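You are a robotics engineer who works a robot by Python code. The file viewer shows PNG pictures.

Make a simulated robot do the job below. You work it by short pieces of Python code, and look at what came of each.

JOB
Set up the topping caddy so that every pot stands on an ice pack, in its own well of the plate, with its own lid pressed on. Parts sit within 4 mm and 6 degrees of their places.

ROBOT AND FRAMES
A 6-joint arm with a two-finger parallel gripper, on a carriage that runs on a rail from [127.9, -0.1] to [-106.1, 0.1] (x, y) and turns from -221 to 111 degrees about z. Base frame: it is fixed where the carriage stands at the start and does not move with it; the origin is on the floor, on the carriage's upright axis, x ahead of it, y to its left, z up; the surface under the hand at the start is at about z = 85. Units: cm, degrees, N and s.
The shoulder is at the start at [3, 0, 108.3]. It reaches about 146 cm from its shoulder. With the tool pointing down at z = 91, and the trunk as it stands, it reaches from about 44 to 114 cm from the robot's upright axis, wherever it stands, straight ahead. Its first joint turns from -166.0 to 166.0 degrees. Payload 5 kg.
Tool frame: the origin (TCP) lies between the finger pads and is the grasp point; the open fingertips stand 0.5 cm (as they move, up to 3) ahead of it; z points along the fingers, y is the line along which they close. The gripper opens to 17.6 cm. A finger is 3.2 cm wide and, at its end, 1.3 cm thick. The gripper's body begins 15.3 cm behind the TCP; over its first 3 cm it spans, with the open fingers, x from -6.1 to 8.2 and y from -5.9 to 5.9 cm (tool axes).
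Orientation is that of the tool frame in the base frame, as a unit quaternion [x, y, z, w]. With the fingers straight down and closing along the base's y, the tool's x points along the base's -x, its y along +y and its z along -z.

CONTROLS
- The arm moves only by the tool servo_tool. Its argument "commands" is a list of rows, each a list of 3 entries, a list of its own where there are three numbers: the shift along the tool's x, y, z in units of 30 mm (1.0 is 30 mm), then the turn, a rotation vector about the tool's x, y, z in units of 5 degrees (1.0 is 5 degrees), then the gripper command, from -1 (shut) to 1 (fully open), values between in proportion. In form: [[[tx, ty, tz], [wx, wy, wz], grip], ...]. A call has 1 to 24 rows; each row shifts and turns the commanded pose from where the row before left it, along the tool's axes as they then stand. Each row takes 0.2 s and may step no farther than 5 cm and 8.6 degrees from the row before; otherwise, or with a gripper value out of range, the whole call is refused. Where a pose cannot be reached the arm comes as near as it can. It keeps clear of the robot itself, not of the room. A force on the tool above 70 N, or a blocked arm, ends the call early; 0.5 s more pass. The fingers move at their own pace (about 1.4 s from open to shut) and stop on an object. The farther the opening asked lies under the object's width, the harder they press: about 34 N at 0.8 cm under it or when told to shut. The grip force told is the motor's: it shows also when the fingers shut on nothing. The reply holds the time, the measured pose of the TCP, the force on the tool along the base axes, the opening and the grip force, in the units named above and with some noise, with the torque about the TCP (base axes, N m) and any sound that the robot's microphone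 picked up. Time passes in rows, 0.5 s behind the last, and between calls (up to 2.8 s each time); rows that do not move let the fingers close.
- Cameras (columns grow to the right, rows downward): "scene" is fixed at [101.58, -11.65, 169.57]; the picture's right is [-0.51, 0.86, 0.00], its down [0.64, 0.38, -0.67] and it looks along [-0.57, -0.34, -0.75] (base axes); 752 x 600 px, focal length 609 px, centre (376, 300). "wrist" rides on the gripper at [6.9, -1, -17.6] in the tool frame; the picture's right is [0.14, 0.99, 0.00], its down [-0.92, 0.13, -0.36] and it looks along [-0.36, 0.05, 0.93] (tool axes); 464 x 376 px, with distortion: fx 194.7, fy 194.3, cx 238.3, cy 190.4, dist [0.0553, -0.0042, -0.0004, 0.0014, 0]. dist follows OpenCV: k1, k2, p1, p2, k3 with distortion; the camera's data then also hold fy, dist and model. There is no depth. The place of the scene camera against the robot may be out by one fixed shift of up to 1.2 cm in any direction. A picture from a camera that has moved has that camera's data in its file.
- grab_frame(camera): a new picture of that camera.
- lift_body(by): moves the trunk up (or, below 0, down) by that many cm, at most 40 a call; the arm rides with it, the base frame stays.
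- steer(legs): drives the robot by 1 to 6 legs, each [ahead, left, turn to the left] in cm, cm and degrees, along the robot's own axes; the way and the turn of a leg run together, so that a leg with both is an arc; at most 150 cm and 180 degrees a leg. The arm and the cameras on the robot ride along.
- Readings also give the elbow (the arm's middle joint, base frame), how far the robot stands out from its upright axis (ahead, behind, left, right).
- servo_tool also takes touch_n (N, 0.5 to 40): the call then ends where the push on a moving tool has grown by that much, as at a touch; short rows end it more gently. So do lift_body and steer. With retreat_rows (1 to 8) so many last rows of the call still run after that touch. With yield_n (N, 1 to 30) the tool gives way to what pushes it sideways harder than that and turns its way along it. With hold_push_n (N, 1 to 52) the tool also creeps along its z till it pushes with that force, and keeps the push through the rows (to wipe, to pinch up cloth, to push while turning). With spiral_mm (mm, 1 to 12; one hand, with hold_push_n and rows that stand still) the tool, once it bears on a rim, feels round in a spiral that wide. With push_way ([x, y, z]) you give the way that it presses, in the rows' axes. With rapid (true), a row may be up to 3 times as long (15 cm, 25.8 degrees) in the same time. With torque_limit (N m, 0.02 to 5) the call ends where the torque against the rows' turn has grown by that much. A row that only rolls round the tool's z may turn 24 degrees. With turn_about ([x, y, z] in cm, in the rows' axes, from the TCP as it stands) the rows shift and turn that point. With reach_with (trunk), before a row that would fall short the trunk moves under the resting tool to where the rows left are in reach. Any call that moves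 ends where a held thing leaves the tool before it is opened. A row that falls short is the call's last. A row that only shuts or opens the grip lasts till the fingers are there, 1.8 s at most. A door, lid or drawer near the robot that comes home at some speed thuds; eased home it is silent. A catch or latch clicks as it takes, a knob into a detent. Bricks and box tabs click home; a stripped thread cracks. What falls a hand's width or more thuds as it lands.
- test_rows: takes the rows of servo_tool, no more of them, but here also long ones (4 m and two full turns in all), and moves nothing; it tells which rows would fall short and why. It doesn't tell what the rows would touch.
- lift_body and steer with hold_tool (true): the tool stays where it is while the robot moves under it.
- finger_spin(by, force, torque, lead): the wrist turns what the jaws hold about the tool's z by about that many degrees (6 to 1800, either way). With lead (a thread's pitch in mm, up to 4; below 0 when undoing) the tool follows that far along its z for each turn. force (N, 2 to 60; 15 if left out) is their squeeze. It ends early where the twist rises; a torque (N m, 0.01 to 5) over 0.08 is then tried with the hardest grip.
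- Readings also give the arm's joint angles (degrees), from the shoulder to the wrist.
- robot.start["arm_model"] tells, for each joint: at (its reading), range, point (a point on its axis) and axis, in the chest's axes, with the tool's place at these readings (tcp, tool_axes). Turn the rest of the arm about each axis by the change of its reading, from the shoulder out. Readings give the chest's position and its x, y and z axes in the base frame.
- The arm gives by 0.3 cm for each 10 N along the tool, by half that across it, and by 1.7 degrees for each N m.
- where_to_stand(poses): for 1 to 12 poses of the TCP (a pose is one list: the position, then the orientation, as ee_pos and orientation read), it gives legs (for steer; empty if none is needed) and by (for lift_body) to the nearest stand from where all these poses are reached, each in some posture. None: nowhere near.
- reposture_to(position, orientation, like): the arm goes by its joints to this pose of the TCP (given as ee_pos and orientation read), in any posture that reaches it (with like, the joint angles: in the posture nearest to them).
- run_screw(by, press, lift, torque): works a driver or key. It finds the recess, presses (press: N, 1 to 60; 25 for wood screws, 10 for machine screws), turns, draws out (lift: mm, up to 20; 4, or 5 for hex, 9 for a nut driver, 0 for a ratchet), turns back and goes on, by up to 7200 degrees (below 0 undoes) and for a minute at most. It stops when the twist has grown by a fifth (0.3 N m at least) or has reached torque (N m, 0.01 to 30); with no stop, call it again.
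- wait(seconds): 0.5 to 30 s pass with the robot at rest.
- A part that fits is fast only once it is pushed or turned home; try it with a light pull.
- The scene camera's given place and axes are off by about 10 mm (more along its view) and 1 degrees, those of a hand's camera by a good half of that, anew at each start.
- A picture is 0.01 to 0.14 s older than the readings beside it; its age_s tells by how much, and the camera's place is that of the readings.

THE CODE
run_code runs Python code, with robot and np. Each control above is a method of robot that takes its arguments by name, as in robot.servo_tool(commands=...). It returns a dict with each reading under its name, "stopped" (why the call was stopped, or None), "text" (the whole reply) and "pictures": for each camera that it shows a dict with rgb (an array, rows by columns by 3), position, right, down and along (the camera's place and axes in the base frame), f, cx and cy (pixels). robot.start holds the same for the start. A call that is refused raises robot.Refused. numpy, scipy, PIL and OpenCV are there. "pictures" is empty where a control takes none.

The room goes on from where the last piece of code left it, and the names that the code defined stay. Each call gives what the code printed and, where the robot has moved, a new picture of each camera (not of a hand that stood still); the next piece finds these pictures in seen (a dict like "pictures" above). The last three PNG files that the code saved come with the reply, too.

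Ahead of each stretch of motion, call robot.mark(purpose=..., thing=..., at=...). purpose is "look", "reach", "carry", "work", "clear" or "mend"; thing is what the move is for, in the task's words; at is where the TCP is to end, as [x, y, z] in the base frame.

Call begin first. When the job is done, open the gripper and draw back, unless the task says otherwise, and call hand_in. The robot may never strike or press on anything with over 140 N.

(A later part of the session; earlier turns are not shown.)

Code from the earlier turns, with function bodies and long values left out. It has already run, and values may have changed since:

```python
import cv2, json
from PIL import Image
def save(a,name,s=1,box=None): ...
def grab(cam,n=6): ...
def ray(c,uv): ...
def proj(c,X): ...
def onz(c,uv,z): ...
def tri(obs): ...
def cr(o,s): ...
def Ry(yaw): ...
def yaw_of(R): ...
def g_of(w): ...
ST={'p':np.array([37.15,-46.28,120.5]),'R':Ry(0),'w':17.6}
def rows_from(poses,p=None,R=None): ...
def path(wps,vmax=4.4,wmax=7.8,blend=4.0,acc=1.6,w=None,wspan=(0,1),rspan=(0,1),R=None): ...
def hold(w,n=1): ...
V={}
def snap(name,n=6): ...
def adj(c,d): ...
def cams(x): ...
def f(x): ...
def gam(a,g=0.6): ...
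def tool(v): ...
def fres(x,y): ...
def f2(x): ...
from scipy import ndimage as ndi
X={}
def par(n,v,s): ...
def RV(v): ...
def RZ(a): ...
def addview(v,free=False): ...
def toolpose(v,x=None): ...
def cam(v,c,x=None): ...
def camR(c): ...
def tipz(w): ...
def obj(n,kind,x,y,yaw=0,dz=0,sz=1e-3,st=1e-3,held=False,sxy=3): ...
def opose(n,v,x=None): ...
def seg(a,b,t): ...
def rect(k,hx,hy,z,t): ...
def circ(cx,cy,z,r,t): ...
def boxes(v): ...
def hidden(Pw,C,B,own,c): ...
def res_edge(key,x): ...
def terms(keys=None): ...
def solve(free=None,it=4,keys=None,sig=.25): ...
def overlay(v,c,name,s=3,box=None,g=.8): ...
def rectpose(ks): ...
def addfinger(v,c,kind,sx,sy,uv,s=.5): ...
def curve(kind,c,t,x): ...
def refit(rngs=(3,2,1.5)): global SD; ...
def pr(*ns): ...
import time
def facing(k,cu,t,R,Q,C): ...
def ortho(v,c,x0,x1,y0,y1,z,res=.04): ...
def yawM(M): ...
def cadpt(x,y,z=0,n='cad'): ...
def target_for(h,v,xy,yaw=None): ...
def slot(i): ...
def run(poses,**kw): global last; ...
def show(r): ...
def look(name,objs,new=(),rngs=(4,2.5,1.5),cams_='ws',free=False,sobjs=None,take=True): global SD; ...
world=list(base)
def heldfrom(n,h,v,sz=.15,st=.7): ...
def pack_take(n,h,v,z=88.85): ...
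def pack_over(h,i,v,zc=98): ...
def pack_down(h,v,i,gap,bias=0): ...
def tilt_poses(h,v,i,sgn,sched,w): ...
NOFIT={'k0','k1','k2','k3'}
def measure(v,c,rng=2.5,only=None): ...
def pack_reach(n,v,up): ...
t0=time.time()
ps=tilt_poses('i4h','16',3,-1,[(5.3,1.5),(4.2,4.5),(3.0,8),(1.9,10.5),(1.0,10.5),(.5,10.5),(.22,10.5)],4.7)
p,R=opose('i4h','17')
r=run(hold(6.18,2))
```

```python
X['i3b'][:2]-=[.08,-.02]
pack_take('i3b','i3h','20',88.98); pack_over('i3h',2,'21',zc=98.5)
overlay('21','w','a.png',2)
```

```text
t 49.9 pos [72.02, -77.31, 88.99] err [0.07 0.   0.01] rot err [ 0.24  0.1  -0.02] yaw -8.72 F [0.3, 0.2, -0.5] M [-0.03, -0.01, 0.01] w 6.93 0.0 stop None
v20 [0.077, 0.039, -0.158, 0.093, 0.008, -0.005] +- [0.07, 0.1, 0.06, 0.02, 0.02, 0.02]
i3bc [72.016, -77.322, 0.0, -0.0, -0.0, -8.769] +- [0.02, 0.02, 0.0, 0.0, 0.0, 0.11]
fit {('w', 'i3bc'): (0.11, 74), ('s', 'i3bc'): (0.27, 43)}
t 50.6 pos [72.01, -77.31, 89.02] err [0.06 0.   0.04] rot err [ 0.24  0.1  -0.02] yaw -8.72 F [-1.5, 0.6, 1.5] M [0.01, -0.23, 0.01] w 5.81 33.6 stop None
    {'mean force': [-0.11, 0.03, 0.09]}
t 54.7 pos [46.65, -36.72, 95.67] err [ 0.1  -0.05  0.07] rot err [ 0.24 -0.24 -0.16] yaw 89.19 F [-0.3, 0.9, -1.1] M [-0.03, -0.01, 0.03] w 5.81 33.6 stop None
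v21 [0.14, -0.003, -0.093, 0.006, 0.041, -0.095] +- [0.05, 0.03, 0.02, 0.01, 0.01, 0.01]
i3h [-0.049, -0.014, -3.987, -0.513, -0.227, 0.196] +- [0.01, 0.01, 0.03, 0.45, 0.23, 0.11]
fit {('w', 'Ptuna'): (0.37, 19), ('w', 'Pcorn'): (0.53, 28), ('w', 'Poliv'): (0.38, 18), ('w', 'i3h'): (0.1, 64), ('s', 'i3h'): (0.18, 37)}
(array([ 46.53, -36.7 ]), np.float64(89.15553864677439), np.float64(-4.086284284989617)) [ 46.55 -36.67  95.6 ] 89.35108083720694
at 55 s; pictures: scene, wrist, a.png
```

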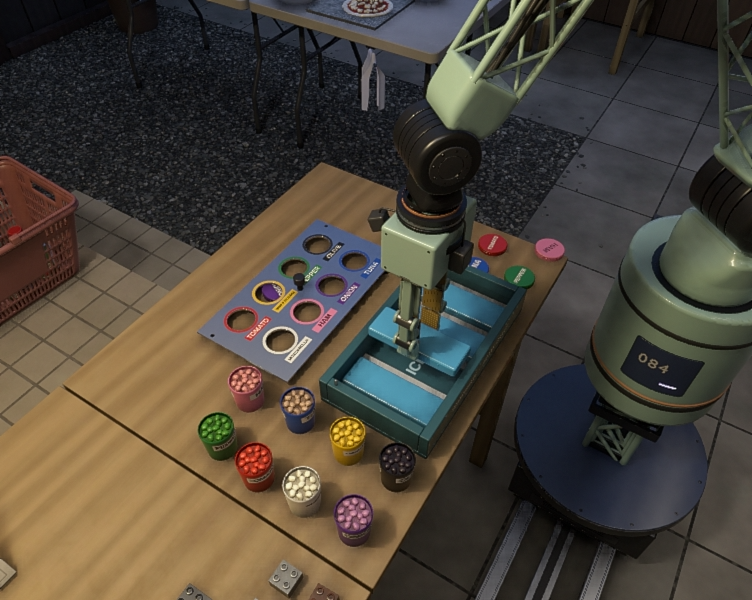

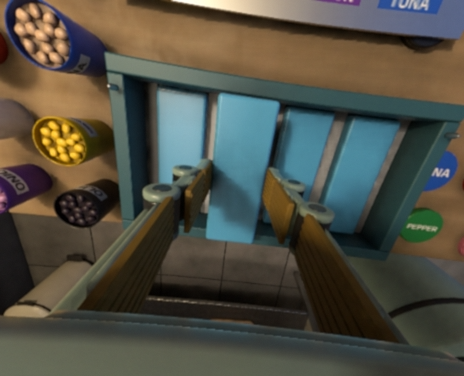

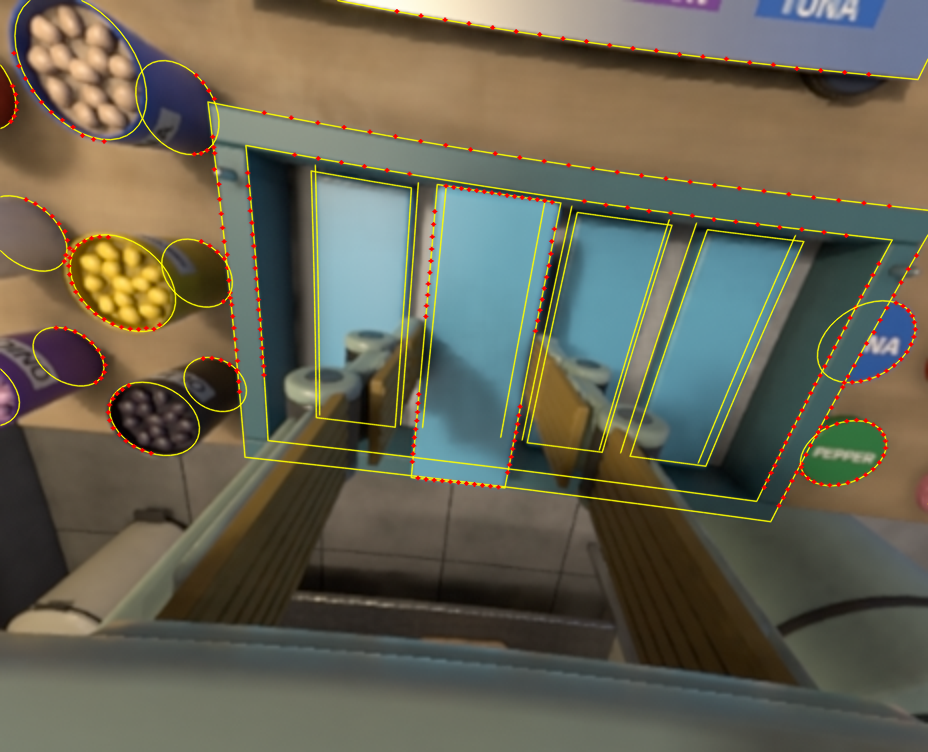

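```python
r=pack_down('i3h','21',2,.08)
look('22',world+['i3h'],free=bool(r['stopped'])); p,R=opose('i3h','22'); print('pack',p,yawM(R),'slot',slot(2))
def tile(items,name,s,cols=None):
    ims=[np.array(Image.fromarray(np.clip(a,0,255).astype(np.uint8)).resize((int(a.shape[1]*s),int(a.shape[0]*s)),Image.BICUBIC)) for a in items]
    cols=cols or len(ims); h=max(i.shape[0] for i in ims); w=max(i.shape[1] for i in ims); out=np.zeros((h*((len(ims)+cols-1)//cols),w*cols,3),np.uint8)
    for k,i in enumerate(ims): out[k//cols*h:k//cols*h+i.shape[0],k%cols*w:k%cols*w+i.shape[1]]=i
    Image.fromarray(out).save(name)
def crop_at(v,c,P3,hw=14,g=.7):
    uv=proj(cam(v,c),P3)[0]; o=np.round(uv).astype(int)-hw; im=cv2.copyMakeBorder(V[v][c]['rgb'],60,60,60,60,cv2.BORDER_CONSTANT)
    return gam(im[o[1]+60:o[1]+60+2*hw,o[0]+60:o[0]+60+2*hw],g),o
its=[]
for v,c,sx in(('0','s',-1),('5','w',-1),('6','w',-1),('11','w',-1),('12','w',-1),('0','s',1),('5','w',1),('16','w',1),('17','w',1),('22','w',1)):
    a,o=crop_at(v,c,cadpt(sx*17.2,-7.0,6.1)); its.append(a); print(v,c,sx,o)
tile(its,'a.png',10,5)
its=[]
for v,c in(('0','s'),('0','w'),('1','w'),('2','w')):
    a,o=crop_at(v,c,cadpt(0,-.8,1.5,'pl'),20); its.append(a); print(v,c,o)
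tile(its,'b.png',9,4)
```

```text
[ 46.53 -36.7 ] 89.15553864677439 89.96628428498961
t 58.0 pos [46.68, -36.75, 90.04] err [ 0.15 -0.05  0.  ] rot err [-0.16 -0.16  0.03] yaw 89.19 F [-0.2, -0.4, -1.3] M [0.06, -0.07, 0.0] w 5.81 33.6 stop stopped in row 7: the force on the tool changed by as much as was asked; the commanded pose now lies on the row's line, as far along as the tool got
v22 [0.015, 0.054, -0.049, -0.073, 0.044, -0.031] +- [0.08, 0.04, 0.03, 0.02, 0.01, 0.01]
fit {('w', 'Lpep'): (0.47, 5), ('w', 'Pcorn'): (0.45, 8), ('w', 'Poni'): (1.23, 6), ('w', 'i3h'): (0.42, 61)}
pack [ 46.65 -36.74  85.98] 89.33745183881615 slot [ 46.59 -36.7   85.  ]
0 s -1 [428 241]
5 w -1 [354 113]
6 w -1 [408 114]
11 w -1 [296 103]
12 w -1 [308 104]
0 s 1 [322 369]
5 w 1 [21 58]
16 w 1 [181  87]
17 w 1 [159  83]
22 w 1 [53 63]
0 s [280 263]
0 w [150 138]
1 w [265 250]
2 w [291 318]
at 58 s; pictures: scene, wrist, a.png, b.png
```

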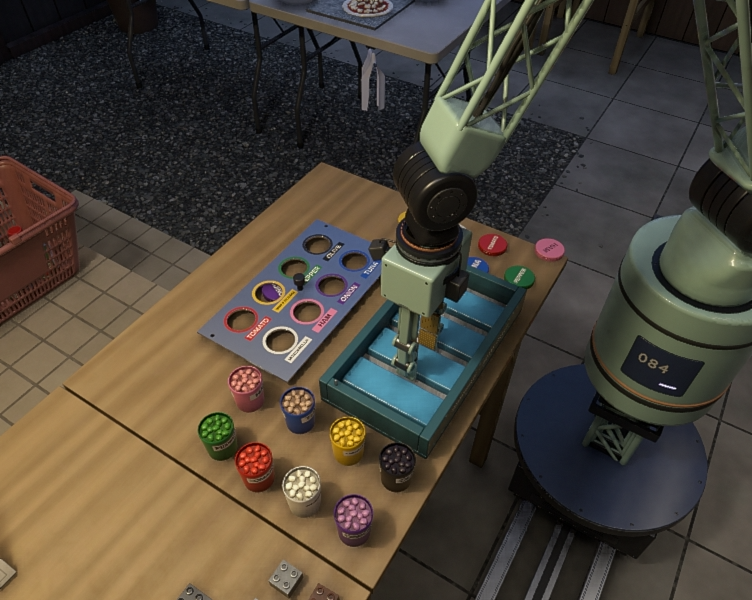

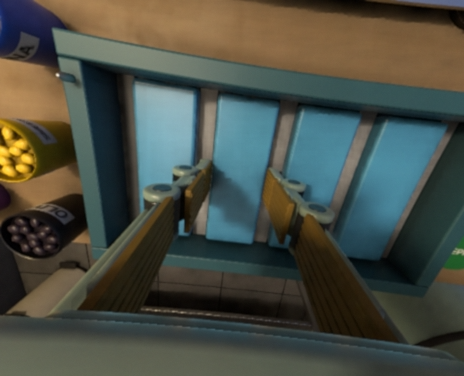

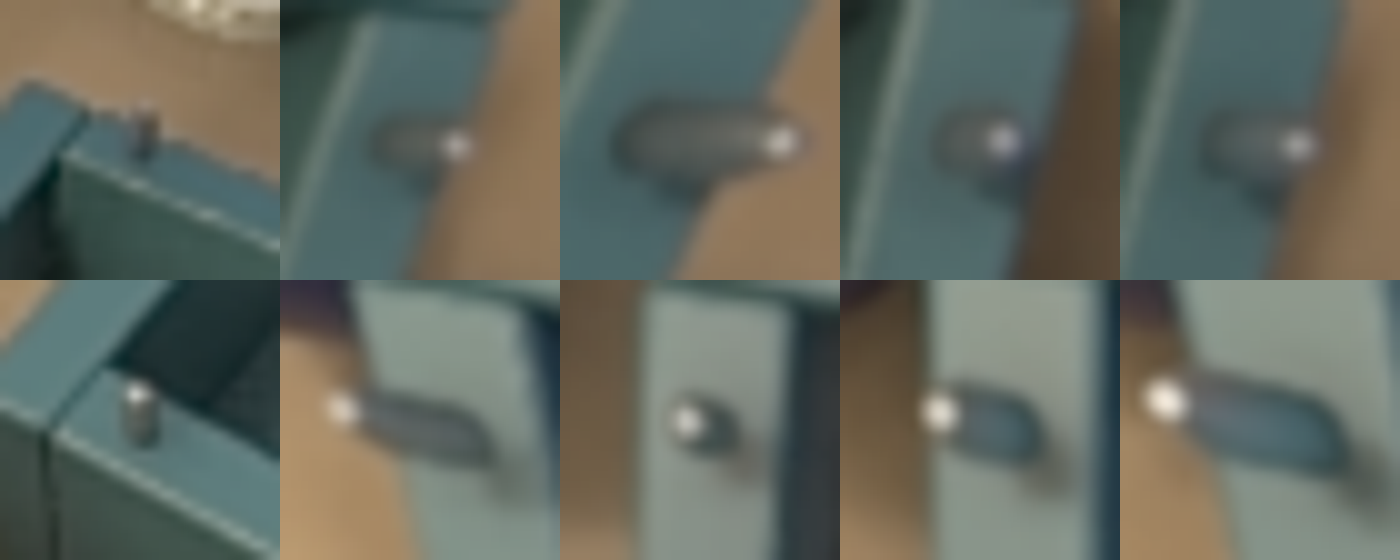

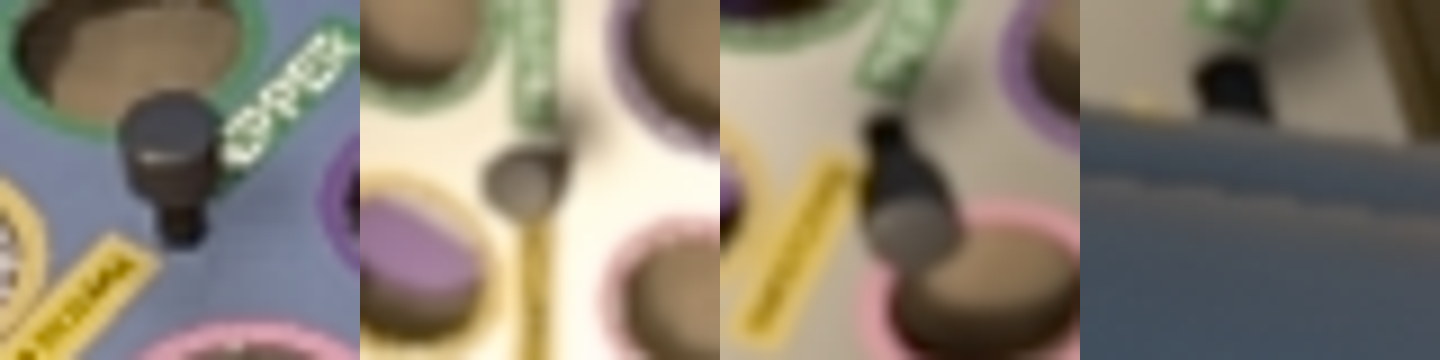

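```python
def tolocal(n,Pw,v=None):
    p,R=opose(n,v); return (np.array(Pw)-p)@R
def blob(v,c,P3,sign,hw=5):
    cm=cam(v,c); uv=proj(cm,P3)[0]; g=V[v][c]['rgb'].mean(2)*sign
    for _ in range(3):
        o=np.floor(uv).astype(int); A=g[o[1]-hw:o[1]+hw+1,o[0]-hw:o[0]+hw+1]; bg=np.median(np.r_[A[0],A[-1],A[:,0],A[:,-1]]); Wt=np.clip(A-(bg+.45*(A.max()-bg)),0,None)
        cy,cx=ndi.center_of_mass(Wt); uv=np.array([o[0]-hw+cx+.5,o[1]-hw+cy+.5])
    return uv
for sx,vs in((-1,[('5','w'),('6','w'),('11','w'),('12','w'),('13','w')]),(1,[('5','w'),('16','w'),('17','w'),('18','w'),('22','w')])):
    if '18' not in [k[1:] for k in X if k[0]=='v']: look('18',world[:-1],take=False,cams_='w')
    ob=[(cam(v,c),blob(v,c,cadpt(sx*17.2,-7.0,6.8),1,4)) for v,c in vs]; Pp,e=tri(ob); print('pin tip',tolocal('cad',Pp),e)
for sx,vs in((-1,[('0','s'),('0','w'),('3','w'),('4','w'),('8','w'),('9','w')]),(1,[('0','s'),('0','w'),('14','w'),('15','w'),('19','w'),('20','w')])):
    for v,c in vs:
        uv=blob(v,c,cadpt(sx*17.2,-7.05,0,'pl'),-1,7 if v!='0' else 5); print('hole',v,c,tolocal('pl',onz(cam(v,c),uv,cadpt(sx*17.2,-7.05,0,'pl')[2])))
kt,e=tri([(cam('0','s'),np.array([280+170/9,263+128/9])),(cam('0','w'),np.array([150+(524-360)/9,138+188/9])),(cam('1','w'),np.array([265+(914-720)/9,250+237/9]))]); print('knob top',kt,tolocal('pl',kt),e)
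for v,c,uv in(('0','s',(280+183/9,263+230/9)),('1','w',(265+(885-720)/9,250+130/9)),('2','w',(291+(1228-1080)/9,318+78/9))): print('stem foot',tolocal('pl',onz(cam(v,c),uv,86.66)))
```

```text
v18 [-0.057, 0.06, 0.034, 0.015, -0.013, -0.029] +- [0.06, 0.04, 0.02, 0.01, 0.01, 0.01]
fit {('w', 'Ptuna'): (0.4, 23), ('w', 'Pcorn'): (0.45, 32), ('w', 'Pmoz'): (0.41, 15), ('w', 'Poni'): (0.48, 27)}
pin tip [-17.21  -6.98   6.74] [array([-0.3, -0.1]), array([0. , 0.3]), array([0.1, 0. ]), array([ 0.2, -0. ]), array([ 0.1, -0.1])]
pin tip [17.2  -6.97  6.82] [array([ 0., -0.]), array([0.1, 0. ]), array([-0.2, -0. ]), array([-0.1, -0. ]), array([0.2, 0.1])]
hole 0 s [-17.22  -6.95   0.  ]
hole 0 w [-18.36  -6.74   0.  ]
hole 3 w [-17.21  -7.1   -0.  ]
hole 4 w [-17.2   -7.09  -0.  ]
hole 8 w [-18.95  -7.21   0.  ]
hole 9 w [-18.91  -7.08   0.  ]
hole 0 s [17.23 -6.98  0.  ]
hole 0 w [19.83 -4.92  0.  ]
hole 14 w [17.24 -6.99  0.  ]
hole 15 w [17.25 -7.01  0.  ]
hole 19 w [17.25 -7.01  0.  ]
hole 20 w [17.26 -7.01  0.  ]
knob top [ 43.44 -63.29  89.71] [ 0.03 -0.75  3.05] [array([0.2, 0.3]), array([-0.5,  0.1]), array([ 0.3, -0.1])]
stem foot [-0.05 -0.84 -0.  ]
stem foot [ 0.01 -0.73 -0.  ]
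stem foot [ 0.05 -0.76 -0.  ]
at 58 s; pictures: none, as the robot has not moved
```

```python
robot.mark(purpose='clear',thing='ice pack',at=[46.5,-36.7,96])
r=run(hold(6.2,2))
obj('k2','pack',*slot(2)[:2],X['cad'][5]+90,dz=.85,sz=.3,st=3); world.append('k2')
kn=cadpt(0,-.78,0,'pl'); robot.mark(purpose='reach',thing='plate',at=[kn[0],kn[1],90.6])
ps=path([ST['p']+[0,0,7.5],[kn[0],kn[1],97.5],[kn[0],kn[1],94.2]],R=Ry(0),rspan=(.13,.95),w=4.0,wspan=(.2,.7),blend=4)
run(ps); look('23',world)
overlay('23','w','a.png',3); overlay('23','s','b.png',4,(300,230,550,470))
```

```text
t 58.5 pos [46.68, -36.74, 90.04] err [ 0.15 -0.04  0.  ] rot err [-0.16 -0.16  0.03] yaw 89.19 F [0.1, 0.2, 1.0] M [0.0, -0.05, 0.0] w 6.25 0.3 stop None
    {'mean force': [0.06, 0.01, -0.62]}
t 62.0 pos [43.44, -63.32, 94.17] err [ 0.02 -0.   -0.03] rot err [ 0.57 -0.11  0.  ] yaw 0.00 F [0.1, 0.1, 0.3] M [-0.02, 0.01, -0.01] w 4.08 0.2 stop None
v23 [0.105, -0.035, -0.167, 0.057, -0.027, -0.037] +- [0.05, 0.05, 0.03, 0.01, 0.01, 0.01]
fit {('w', 'cad'): (0.45, 51)}
at 62 s; pictures: scene, wrist, a.png, b.png
```

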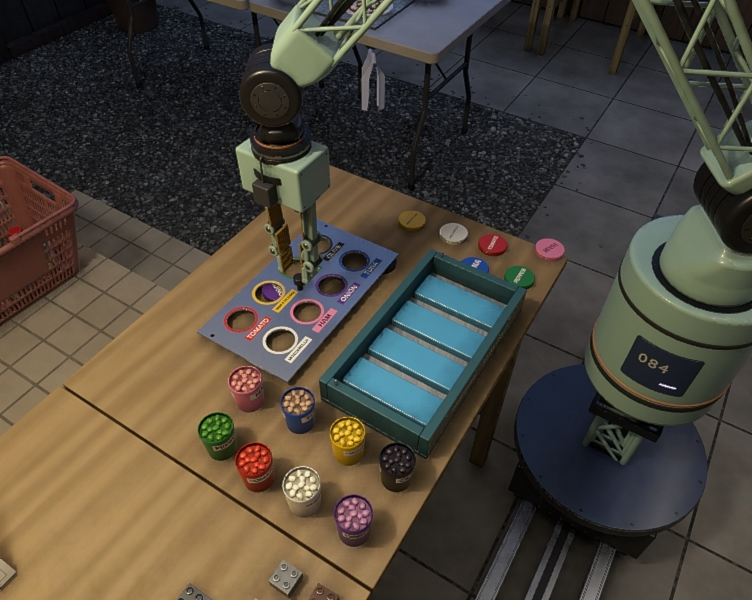

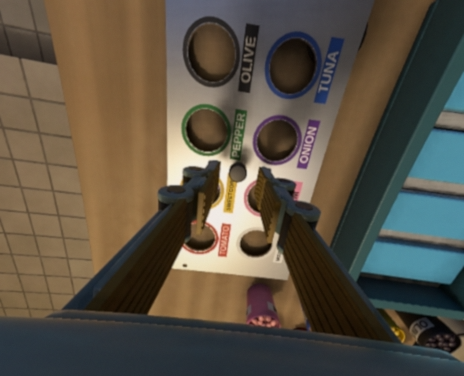

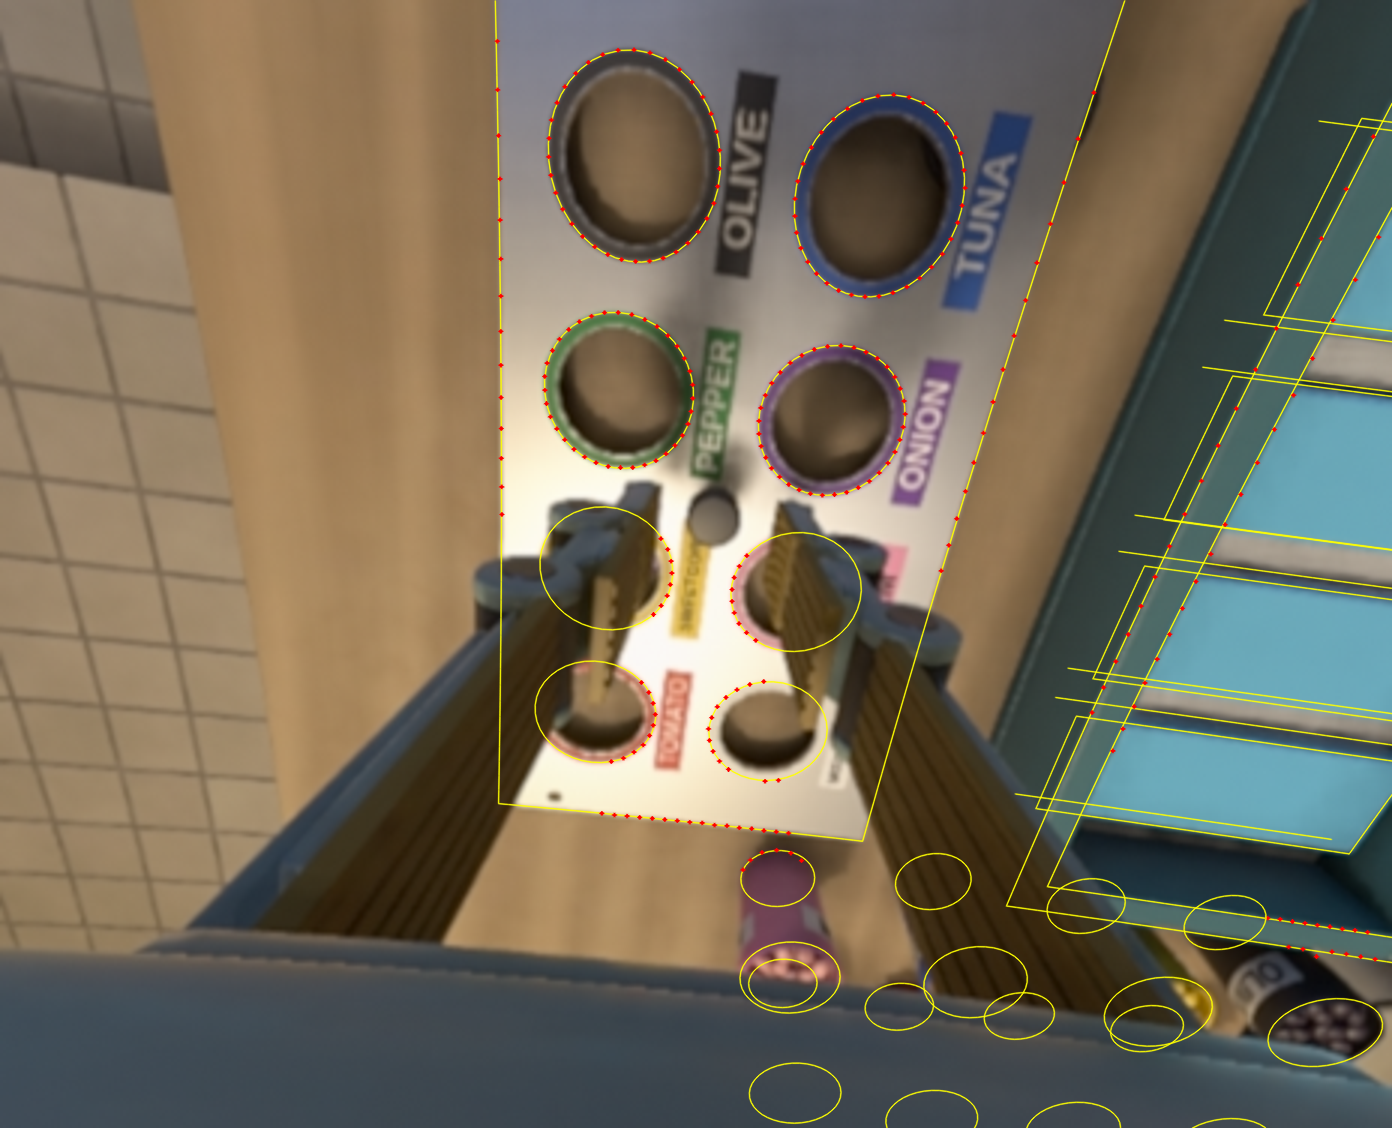

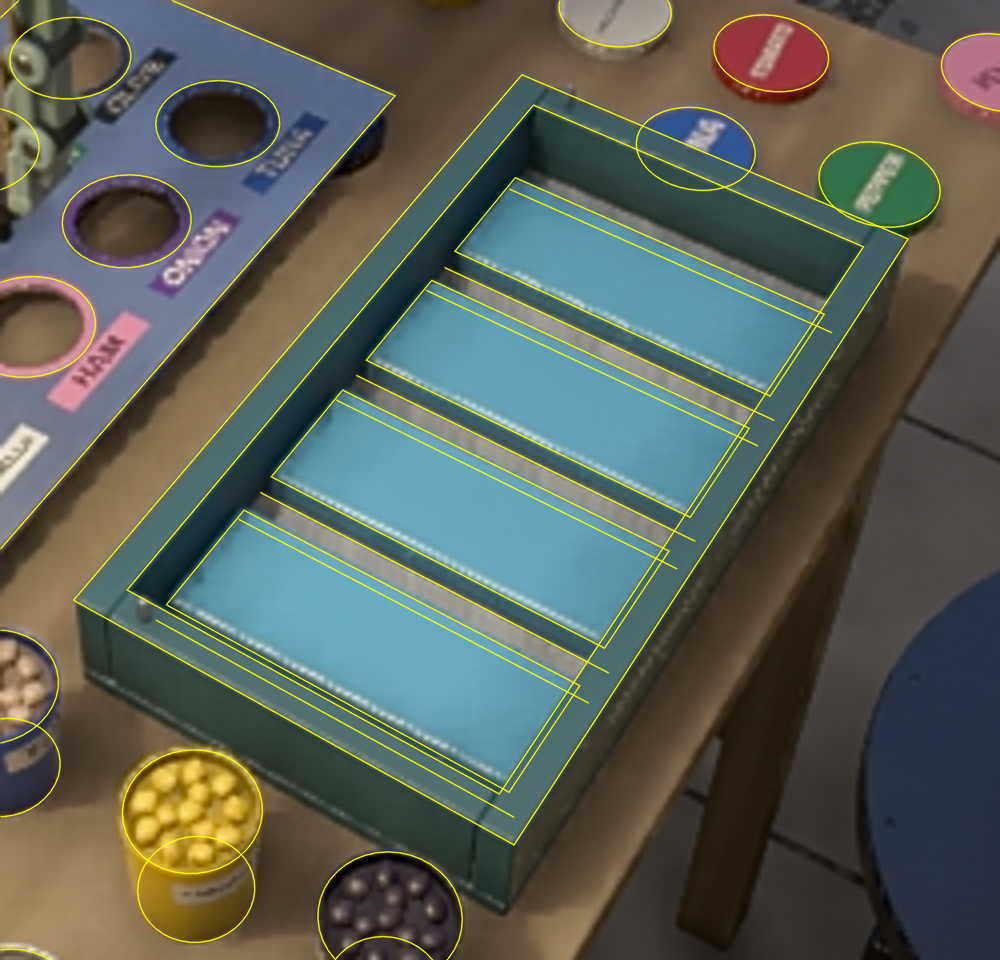

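```python
run(path([[kn[0]-.05,kn[1]+.02,90.62]],acc=1.0)); look('24',world)
r=run(hold(0.6,2)); look('25',world)
assert 1.4<r['grip_width']<2.4
heldfrom('pl','plh','25',sz=.3,st=3); world.remove('pl')
robot.mark(purpose='carry',thing='plate',at=[42.7,-37.4,95.3])
r=run(path([ST['p']+[0,0,8]],vmax=2.2,acc=.6)+[])
look('26',world+['plh'],['plh'])
overlay('26','w','a.png',2); overlay('26','s','b.png',3,(180,150,590,470))
```

```text
t 62.9 pos [43.64, -63.34, 90.61] err [ 0.27 -0.04 -0.01] rot err [ 0.46 -0.11  0.  ] yaw 0.00 F [0.0, -0.7, -0.5] M [0.02, 0.04, -0.01] w 4.08 0.0 stop None
v24 [-0.145, -0.089, -0.04, 0.059, -0.029, 0.061] +- [0.06, 0.05, 0.03, 0.01, 0.01, 0.01]
fit {}
t 63.9 pos [43.63, -63.32, 90.65] err [ 0.26 -0.02  0.03] rot err [ 0.23 -0.11  0.11] yaw 0.11 F [-0.6, -1.3, 0.1] M [0.02, -0.02, -0.01] w 2.16 33.5 stop None
    {'mean force': [-0.12, -0.16, 0.07]}
v25 [-0.115, -0.093, -0.087, 0.058, -0.018, 0.049] +- [0.07, 0.05, 0.04, 0.01, 0.01, 0.01]
fit {}
t 65.8 pos [43.46, -63.24, 98.53] err [ 0.09  0.06 -0.09] rot err [ 0.   -0.23  0.  ] yaw 0.00 F [0.8, -0.4, -4.5] M [-0.04, 0.06, 0.0] w 2.16 33.9 stop None
v26 [-0.005, -0.039, -0.109, -0.063, -0.018, -0.005] +- [0.06, 0.05, 0.04, 0.02, 0.02, 0.02]
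plh [-0.088, 0.802, -4.025, -0.32, 0.091, 0.034] +- [0.01, 0.01, 0.01, 0.1, 0.05, 0.04]
fit {('w', 'plh'): (0.08, 182), ('s', 'plh'): (0.15, 231)}
at 66 s; pictures: scene, wrist, a.png, b.png
```

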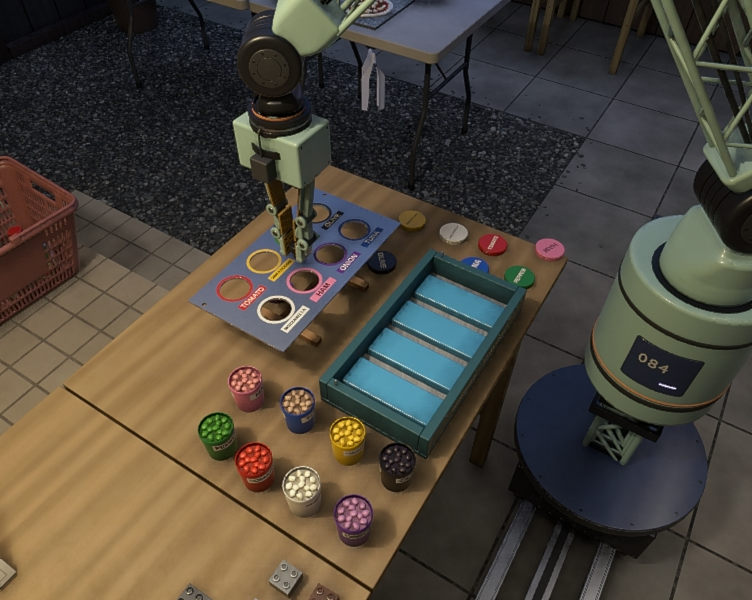

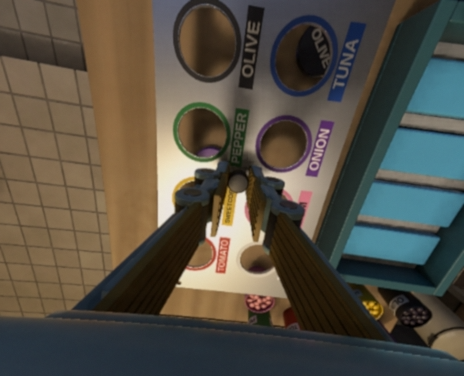

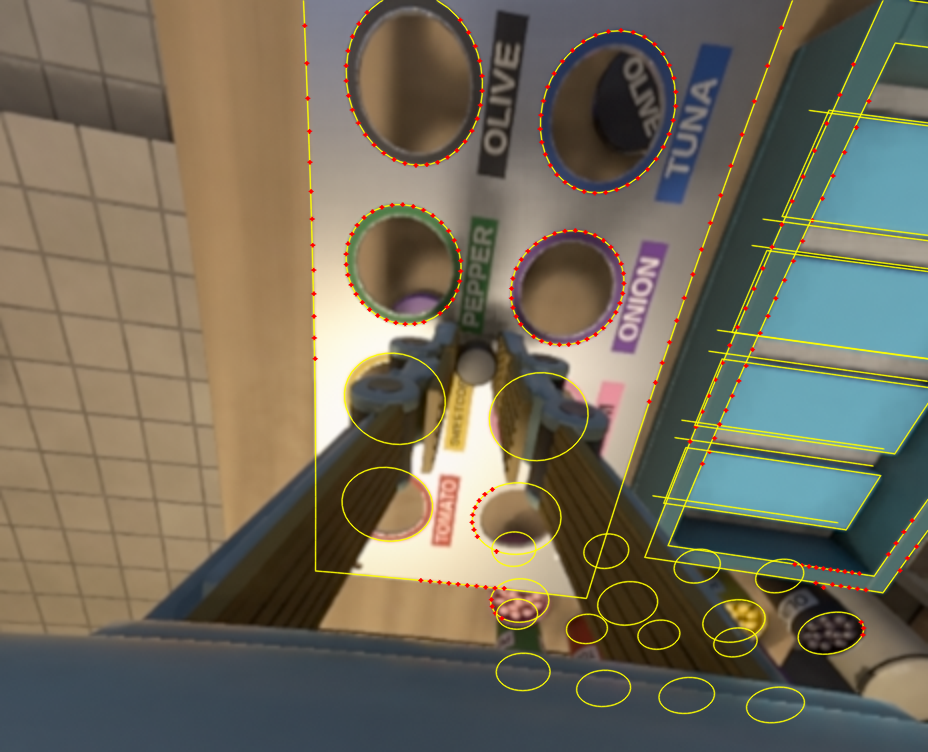

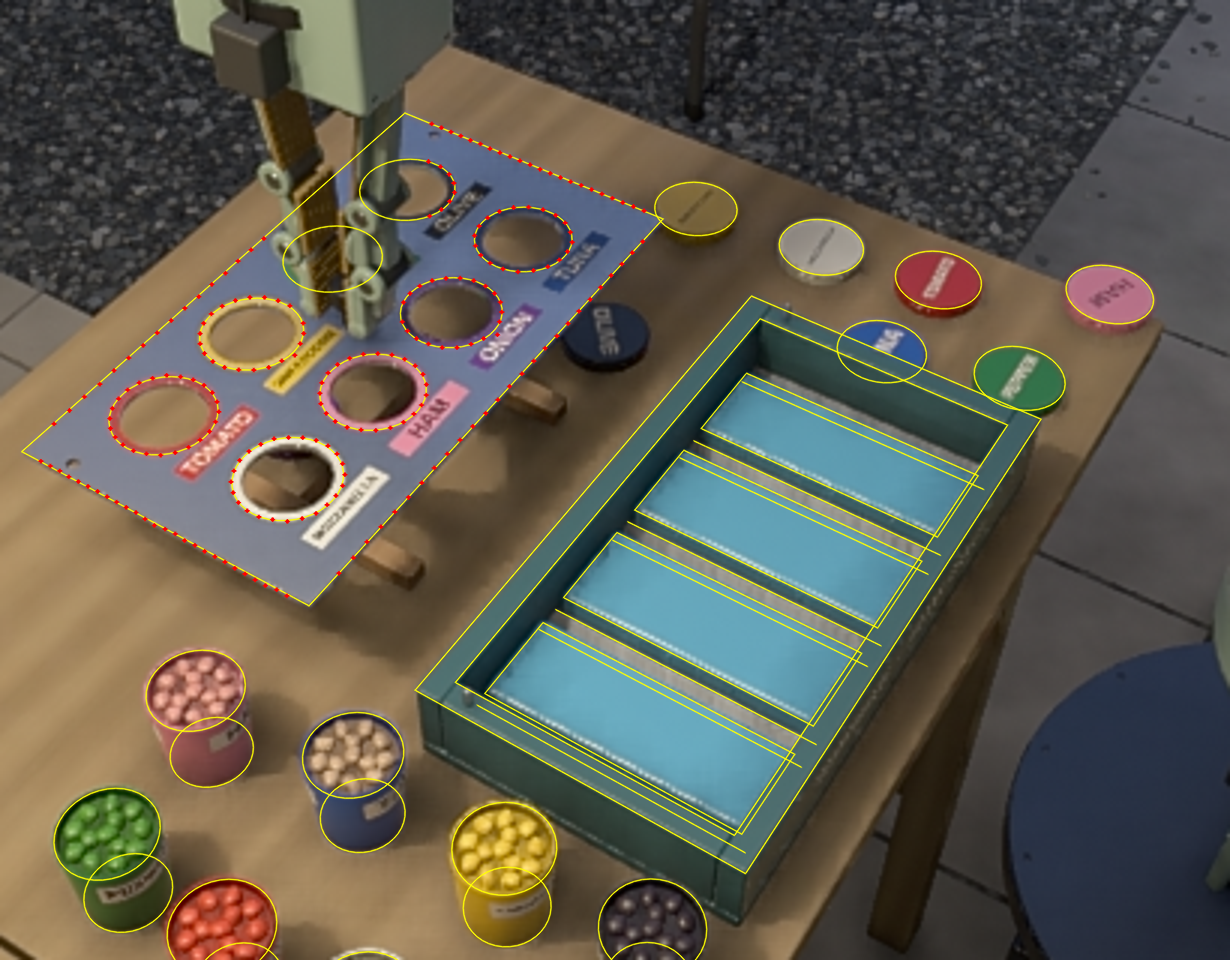

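```python
xy,yw,oz=target_for('plh','26',cadpt(0,0.02),X['cad'][5]); print(xy,yw,oz)
robot.mark(purpose='carry',thing='plate',at=[*xy,94.8])
r=run(path([[*xy,98.62],[*xy,96.8]],R=Ry(yw),vmax=3.0,acc=.7,blend=5))
obj('plh2','plate',*X['plh'][:2],X['plh'][5],dz=X['plh'][2],sz=.1,st=1,held=True,sxy=.2); X['plh2']=X['plh'].copy()
look('27',world+['plh2'],['plh2'],sobjs=['plh2','cad'])
p,R=opose('plh2','27')
for sx in(-1,1): print('hole',tolocal('cad',p+R@[sx*17.23,-7.01,0]))
overlay('27','w','a.png',2); overlay('27','s','b.png',4,(300,210,560,470))
```

```text
[ 42.81 -37.43] -0.7227376559190617 -4.058152371690255
t 68.9 pos [42.81, -37.47, 96.79] err [ 0.   -0.04 -0.01] rot err [-0.   -0.11  0.04] yaw -0.69 F [0.2, 0.3, -4.7] M [-0.06, -0.01, -0.06] w 2.16 33.1 stop None
v27 [0.041, 0.104, -0.064, 0.026, 0.042, -0.027] +- [0.1, 0.06, 0.06, 0.02, 0.02, 0.02]
plh2 [-0.086, 0.803, -4.025, -0.334, 0.123, 0.039] +- [0.01, 0.01, 0.01, 0.11, 0.06, 0.04]
fit {('w', 'plh2'): (0.09, 178), ('s', 'plh2'): (0.13, 238)}
hole [-17.16  -6.97   7.84]
hole [17.3  -6.93  7.72]
at 69 s; pictures: scene, wrist, a.png, b.png
```

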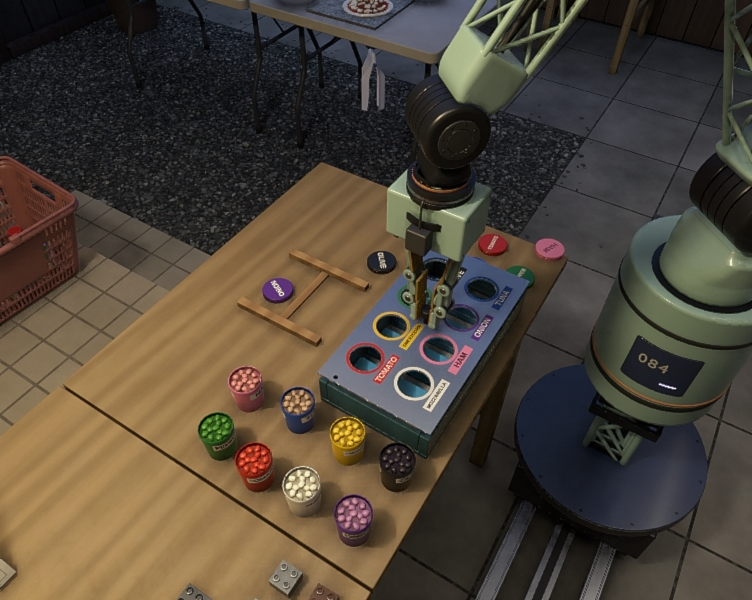

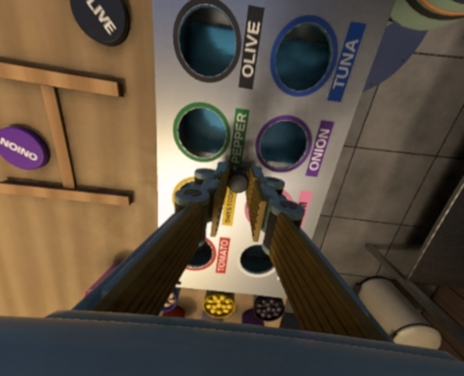

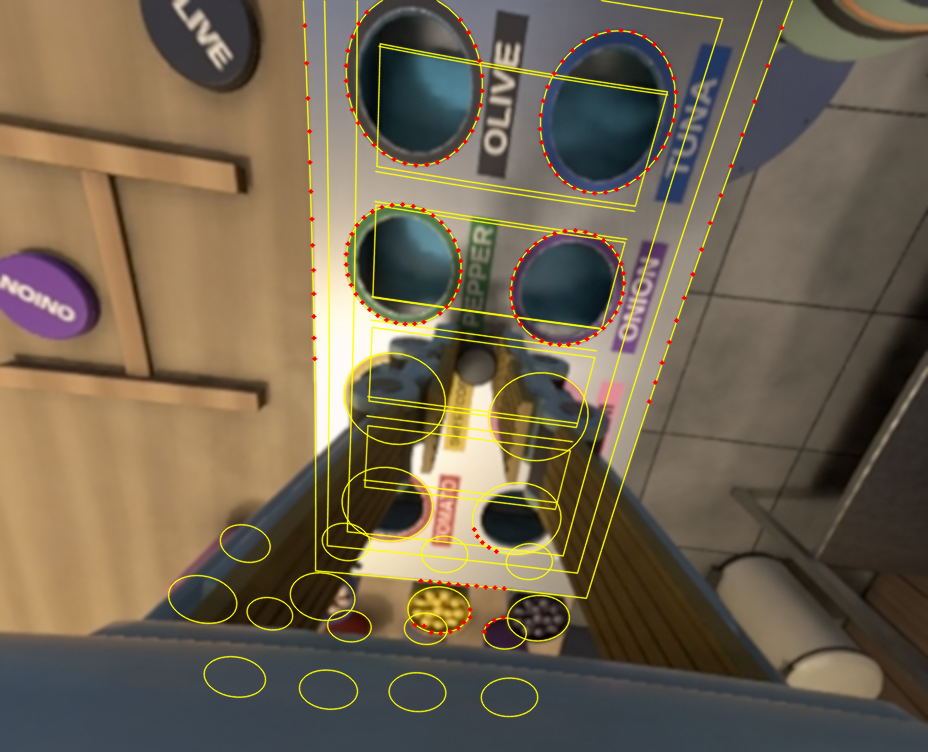

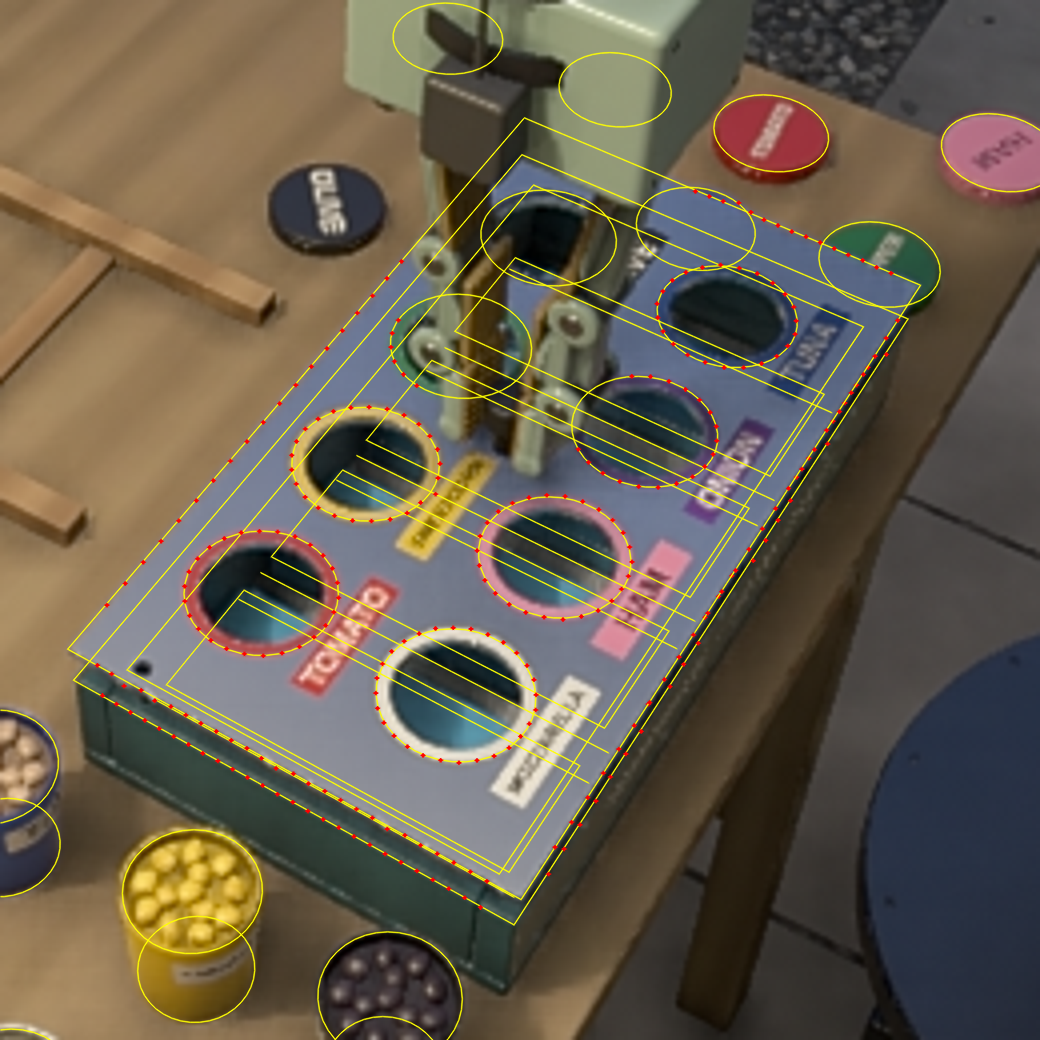

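```python
xy2=ST['p'][:2]-[.07,.025]; yw2=yaw_of(ST['R'])-.05
r=run([(np.array([*xy2,z]),Ry(yw2),.6) for z in(96.5,96.2,95.95,95.7,95.45,95.2,95.0,94.8,94.65,94.5)],touch_n=7)
obj('plh3','plate',*X['plh'][:2],X['plh'][5],dz=X['plh'][2],sz=.2,st=2,held=True,sxy=.2); X['plh3']=X['plh2'].copy()
look('28',world+['plh3'],['plh3'],free=bool(r['stopped']))
p,R=opose('plh3','28')
for q in([-17.23,-7.01,0],[17.23,-7.01,0],[-17,9,0],[17,9,0]): print(tolocal('cad',p+R@q))
save(gam(V['28']['s']['rgb'],.7),'b.png',5,(310,235,540,465))
```

```text
t 71.2 pos [42.89, -37.51, 95.09] err [ 0.15 -0.06  0.  ] rot err [ 0.23  0.11 -0.03] yaw -0.80 F [-0.1, 0.0, -4.6] M [0.04, -0.08, 0.0] w 2.16 33.8 stop stopped in row 9: the force on the tool changed by as much as was asked; the commanded pose now lies on the row's line, as far along as the tool got
v28 [0.028, -0.065, 0.027, -0.055, 0.005, 0.01] +- [0.14, 0.1, 0.07, 0.03, 0.02, 0.05]
plh3 [-0.085, 0.801, -4.023, -0.32, -0.016, 0.02] +- [0.01, 0.01, 0.01, 0.13, 0.06, 0.05]
fit {('w', 'plh3'): (0.09, 182), ('s', 'plh3'): (0.12, 234)}
[-17.22  -7.08   6.04]
[17.24 -7.05  6.02]
[-17.     8.93   6.02]
[17.    8.96  6.  ]
at 71 s; pictures: scene, wrist, b.png
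```

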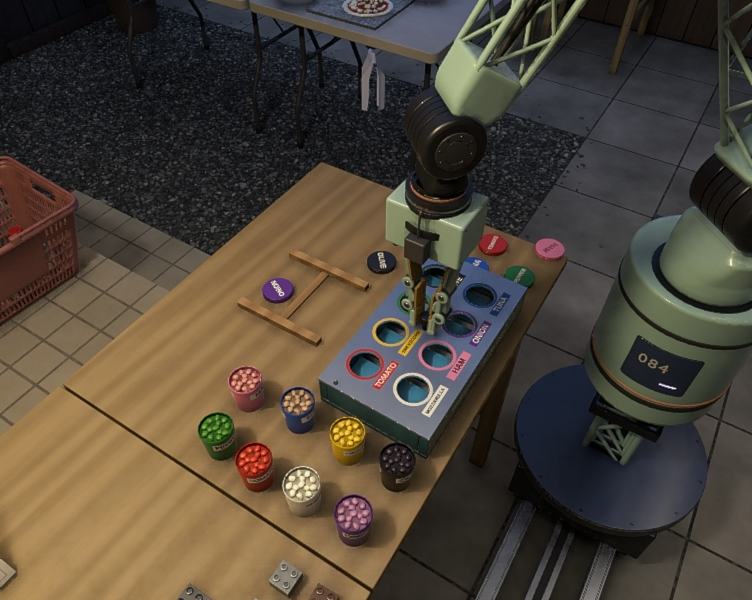

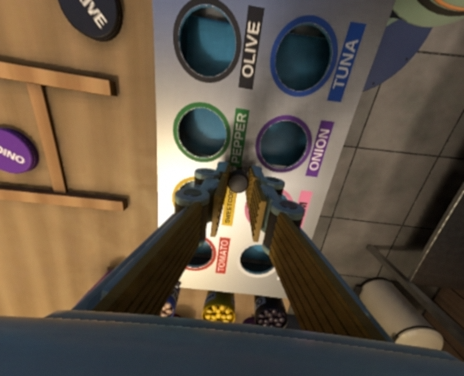

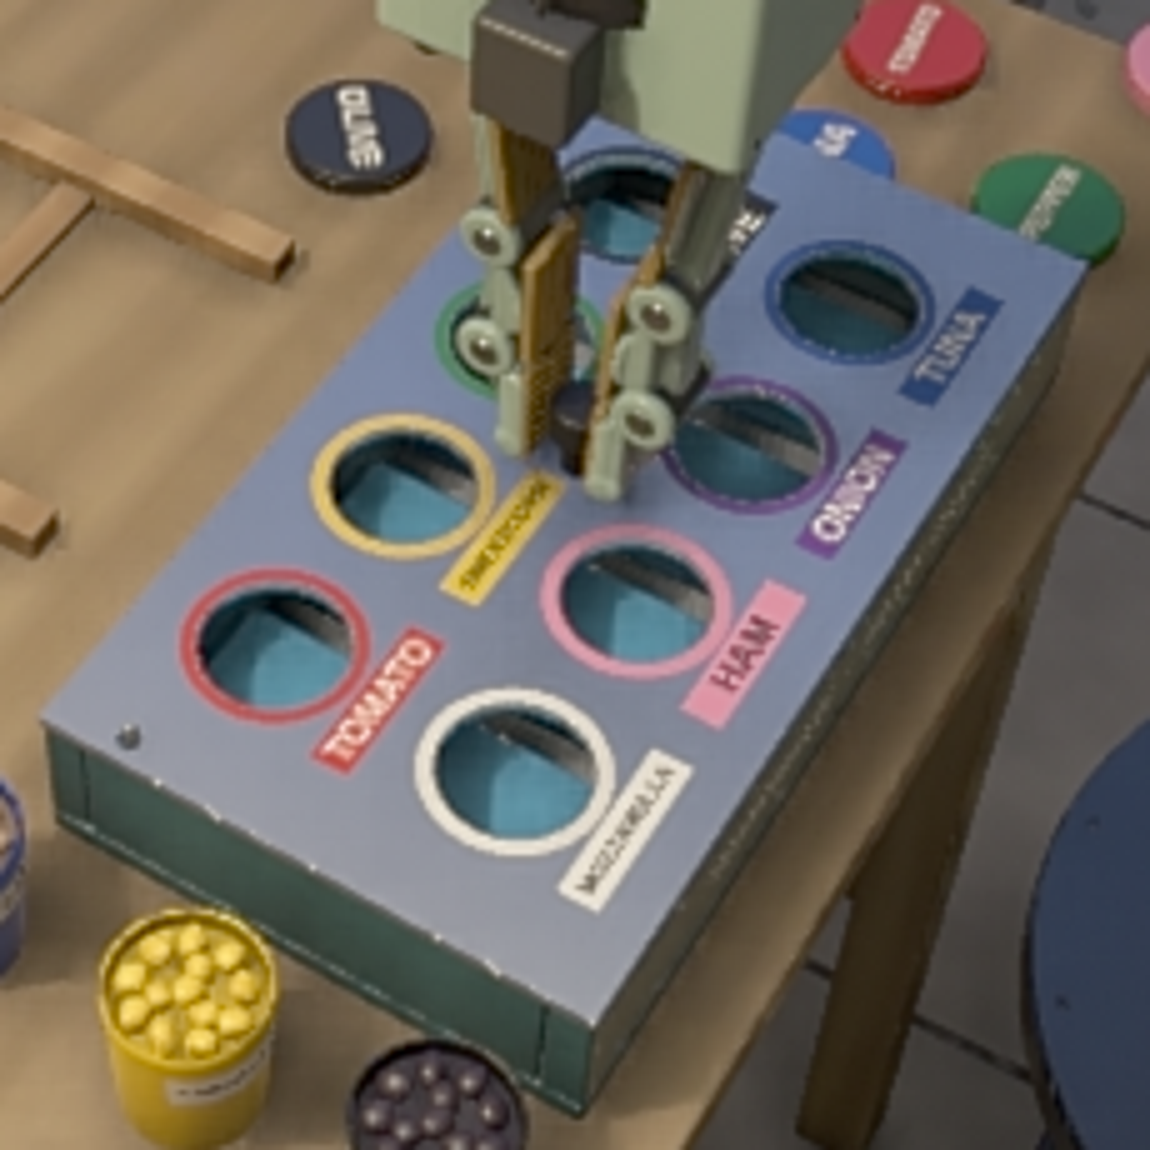

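```python
run([(ST['p']-[0,0,.16],ST['R'],.6)]*2+[(ST['p']-[0,0,.16],ST['R'],3.2)])
robot.mark(purpose='clear',thing='plate',at=[42.7,-37.5,98.5])
NOFIT.add('cad')
obj('plc','plate',*X['cad'][:2],X['cad'][5],dz=5.85,sz=.3,st=1); world.append('plc')
obj('Loliv','lid',*onz(cam('28','s'),(310+359/5,235+128/5),85.82)[:2]); obj('Loni','lid',*onz(cam('28','s'),(277.5,288.5),85.82)[:2]); world+=['Loliv','Loni']
def pot_reach(k,v,yaw=0,w=6.0,new=(),zc=98.8):
    n='P'+k; q=X[n].copy(); robot.mark(purpose='reach',thing=NAME[k]+' pot',at=[q[0],q[1],92.15])
    ps=path([[*ST['p'][:2],zc],[q[0],q[1],zc],[q[0],q[1],95.2]],R=Ry(yaw),rspan=(.15,.85),w=w,wspan=(.15,.6),blend=3.2)
    t=robot.test_rows(commands=rows_from(ps))['text']; assert t=='every row is in reach',t
    run(ps); world.remove(n); obj(n+'b','pot',q[0],q[1]); world.append(n+'b')
    look(v,world,[n+'b']+list(new)); print('moved by',X[n+'b'][:2]-q[:2])
NAME=dict(ham='ham',tuna='tuna',corn='sweetcorn',oliv='olive',pep='pepper',tom='tomato',moz='mozzarella',oni='onion')
pot_reach('ham','29',new=['plc','Loliv','Loni']); pr('cad')
overlay('29','w','a.png',3); overlay('29','s','b.png',4,(220,210,540,470))
```

```text
t 72.2 pos [42.78, -37.58, 94.87] err [ 0.04 -0.13 -0.06] rot err [-0.12 -0.34  0.09] yaw -0.69 F [-0.2, -0.5, 0.2] M [-0.01, 0.0, 0.02] w 3.16 0.2 stop None
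    {'mean force': [-0.54, 0.52, 1.34]}
t 74.6 pos [66.9, -56.27, 95.23] err [ 0.18 -0.01  0.03] rot err [ 0.23 -0.   -0.11] yaw -0.11 F [-0.3, -0.3, -1.0] M [-0.04, -0.04, 0.01] w 6.01 0.0 stop None
v29 [0.177, 0.044, -0.093, 0.039, -0.021, -0.013] +- [0.06, 0.08, 0.05, 0.02, 0.02, 0.02]
Phamb [66.711, -56.293, -0.0, 0.0, -0.0, -0.0] +- [0.02, 0.02, 0.0, 0.0, 0.0, 0.0]
plc [42.688, -36.687, 6.039, -0.009, -0.04, -0.716] +- [0.01, 0.01, 0.02, 0.11, 0.05, 0.04]
Loliv [28.175, -54.797, 0.0, 0.0, -0.0, 0.0] +- [0.05, 0.05, 0.0, 0.0, 0.0, 0.0]
Loni [45.126, -67.541, 0.0, 0.0, 0.0, 0.0] +- [0.08, 0.06, 0.0, 0.0, 0.0, 0.0]
fit {('w', 'plc'): (0.09, 59), ('w', 'Phamb'): (0.27, 34), ('s', 'plc'): (0.11, 296), ('s', 'Loliv'): (0.13, 19), ('s', 'Loni'): (0.2, 8), ('s', 'Phamb'): (0.39, 15)}
moved by [-0.01 -0.03]
cad [42.689, -36.646, 0.0, -0.0, -0.0, -0.799] +- [0.02, 0.02, 0.0, 0.0, 0.0, 0.04]
at 75 s; pictures: scene, wrist, a.png, b.png
```

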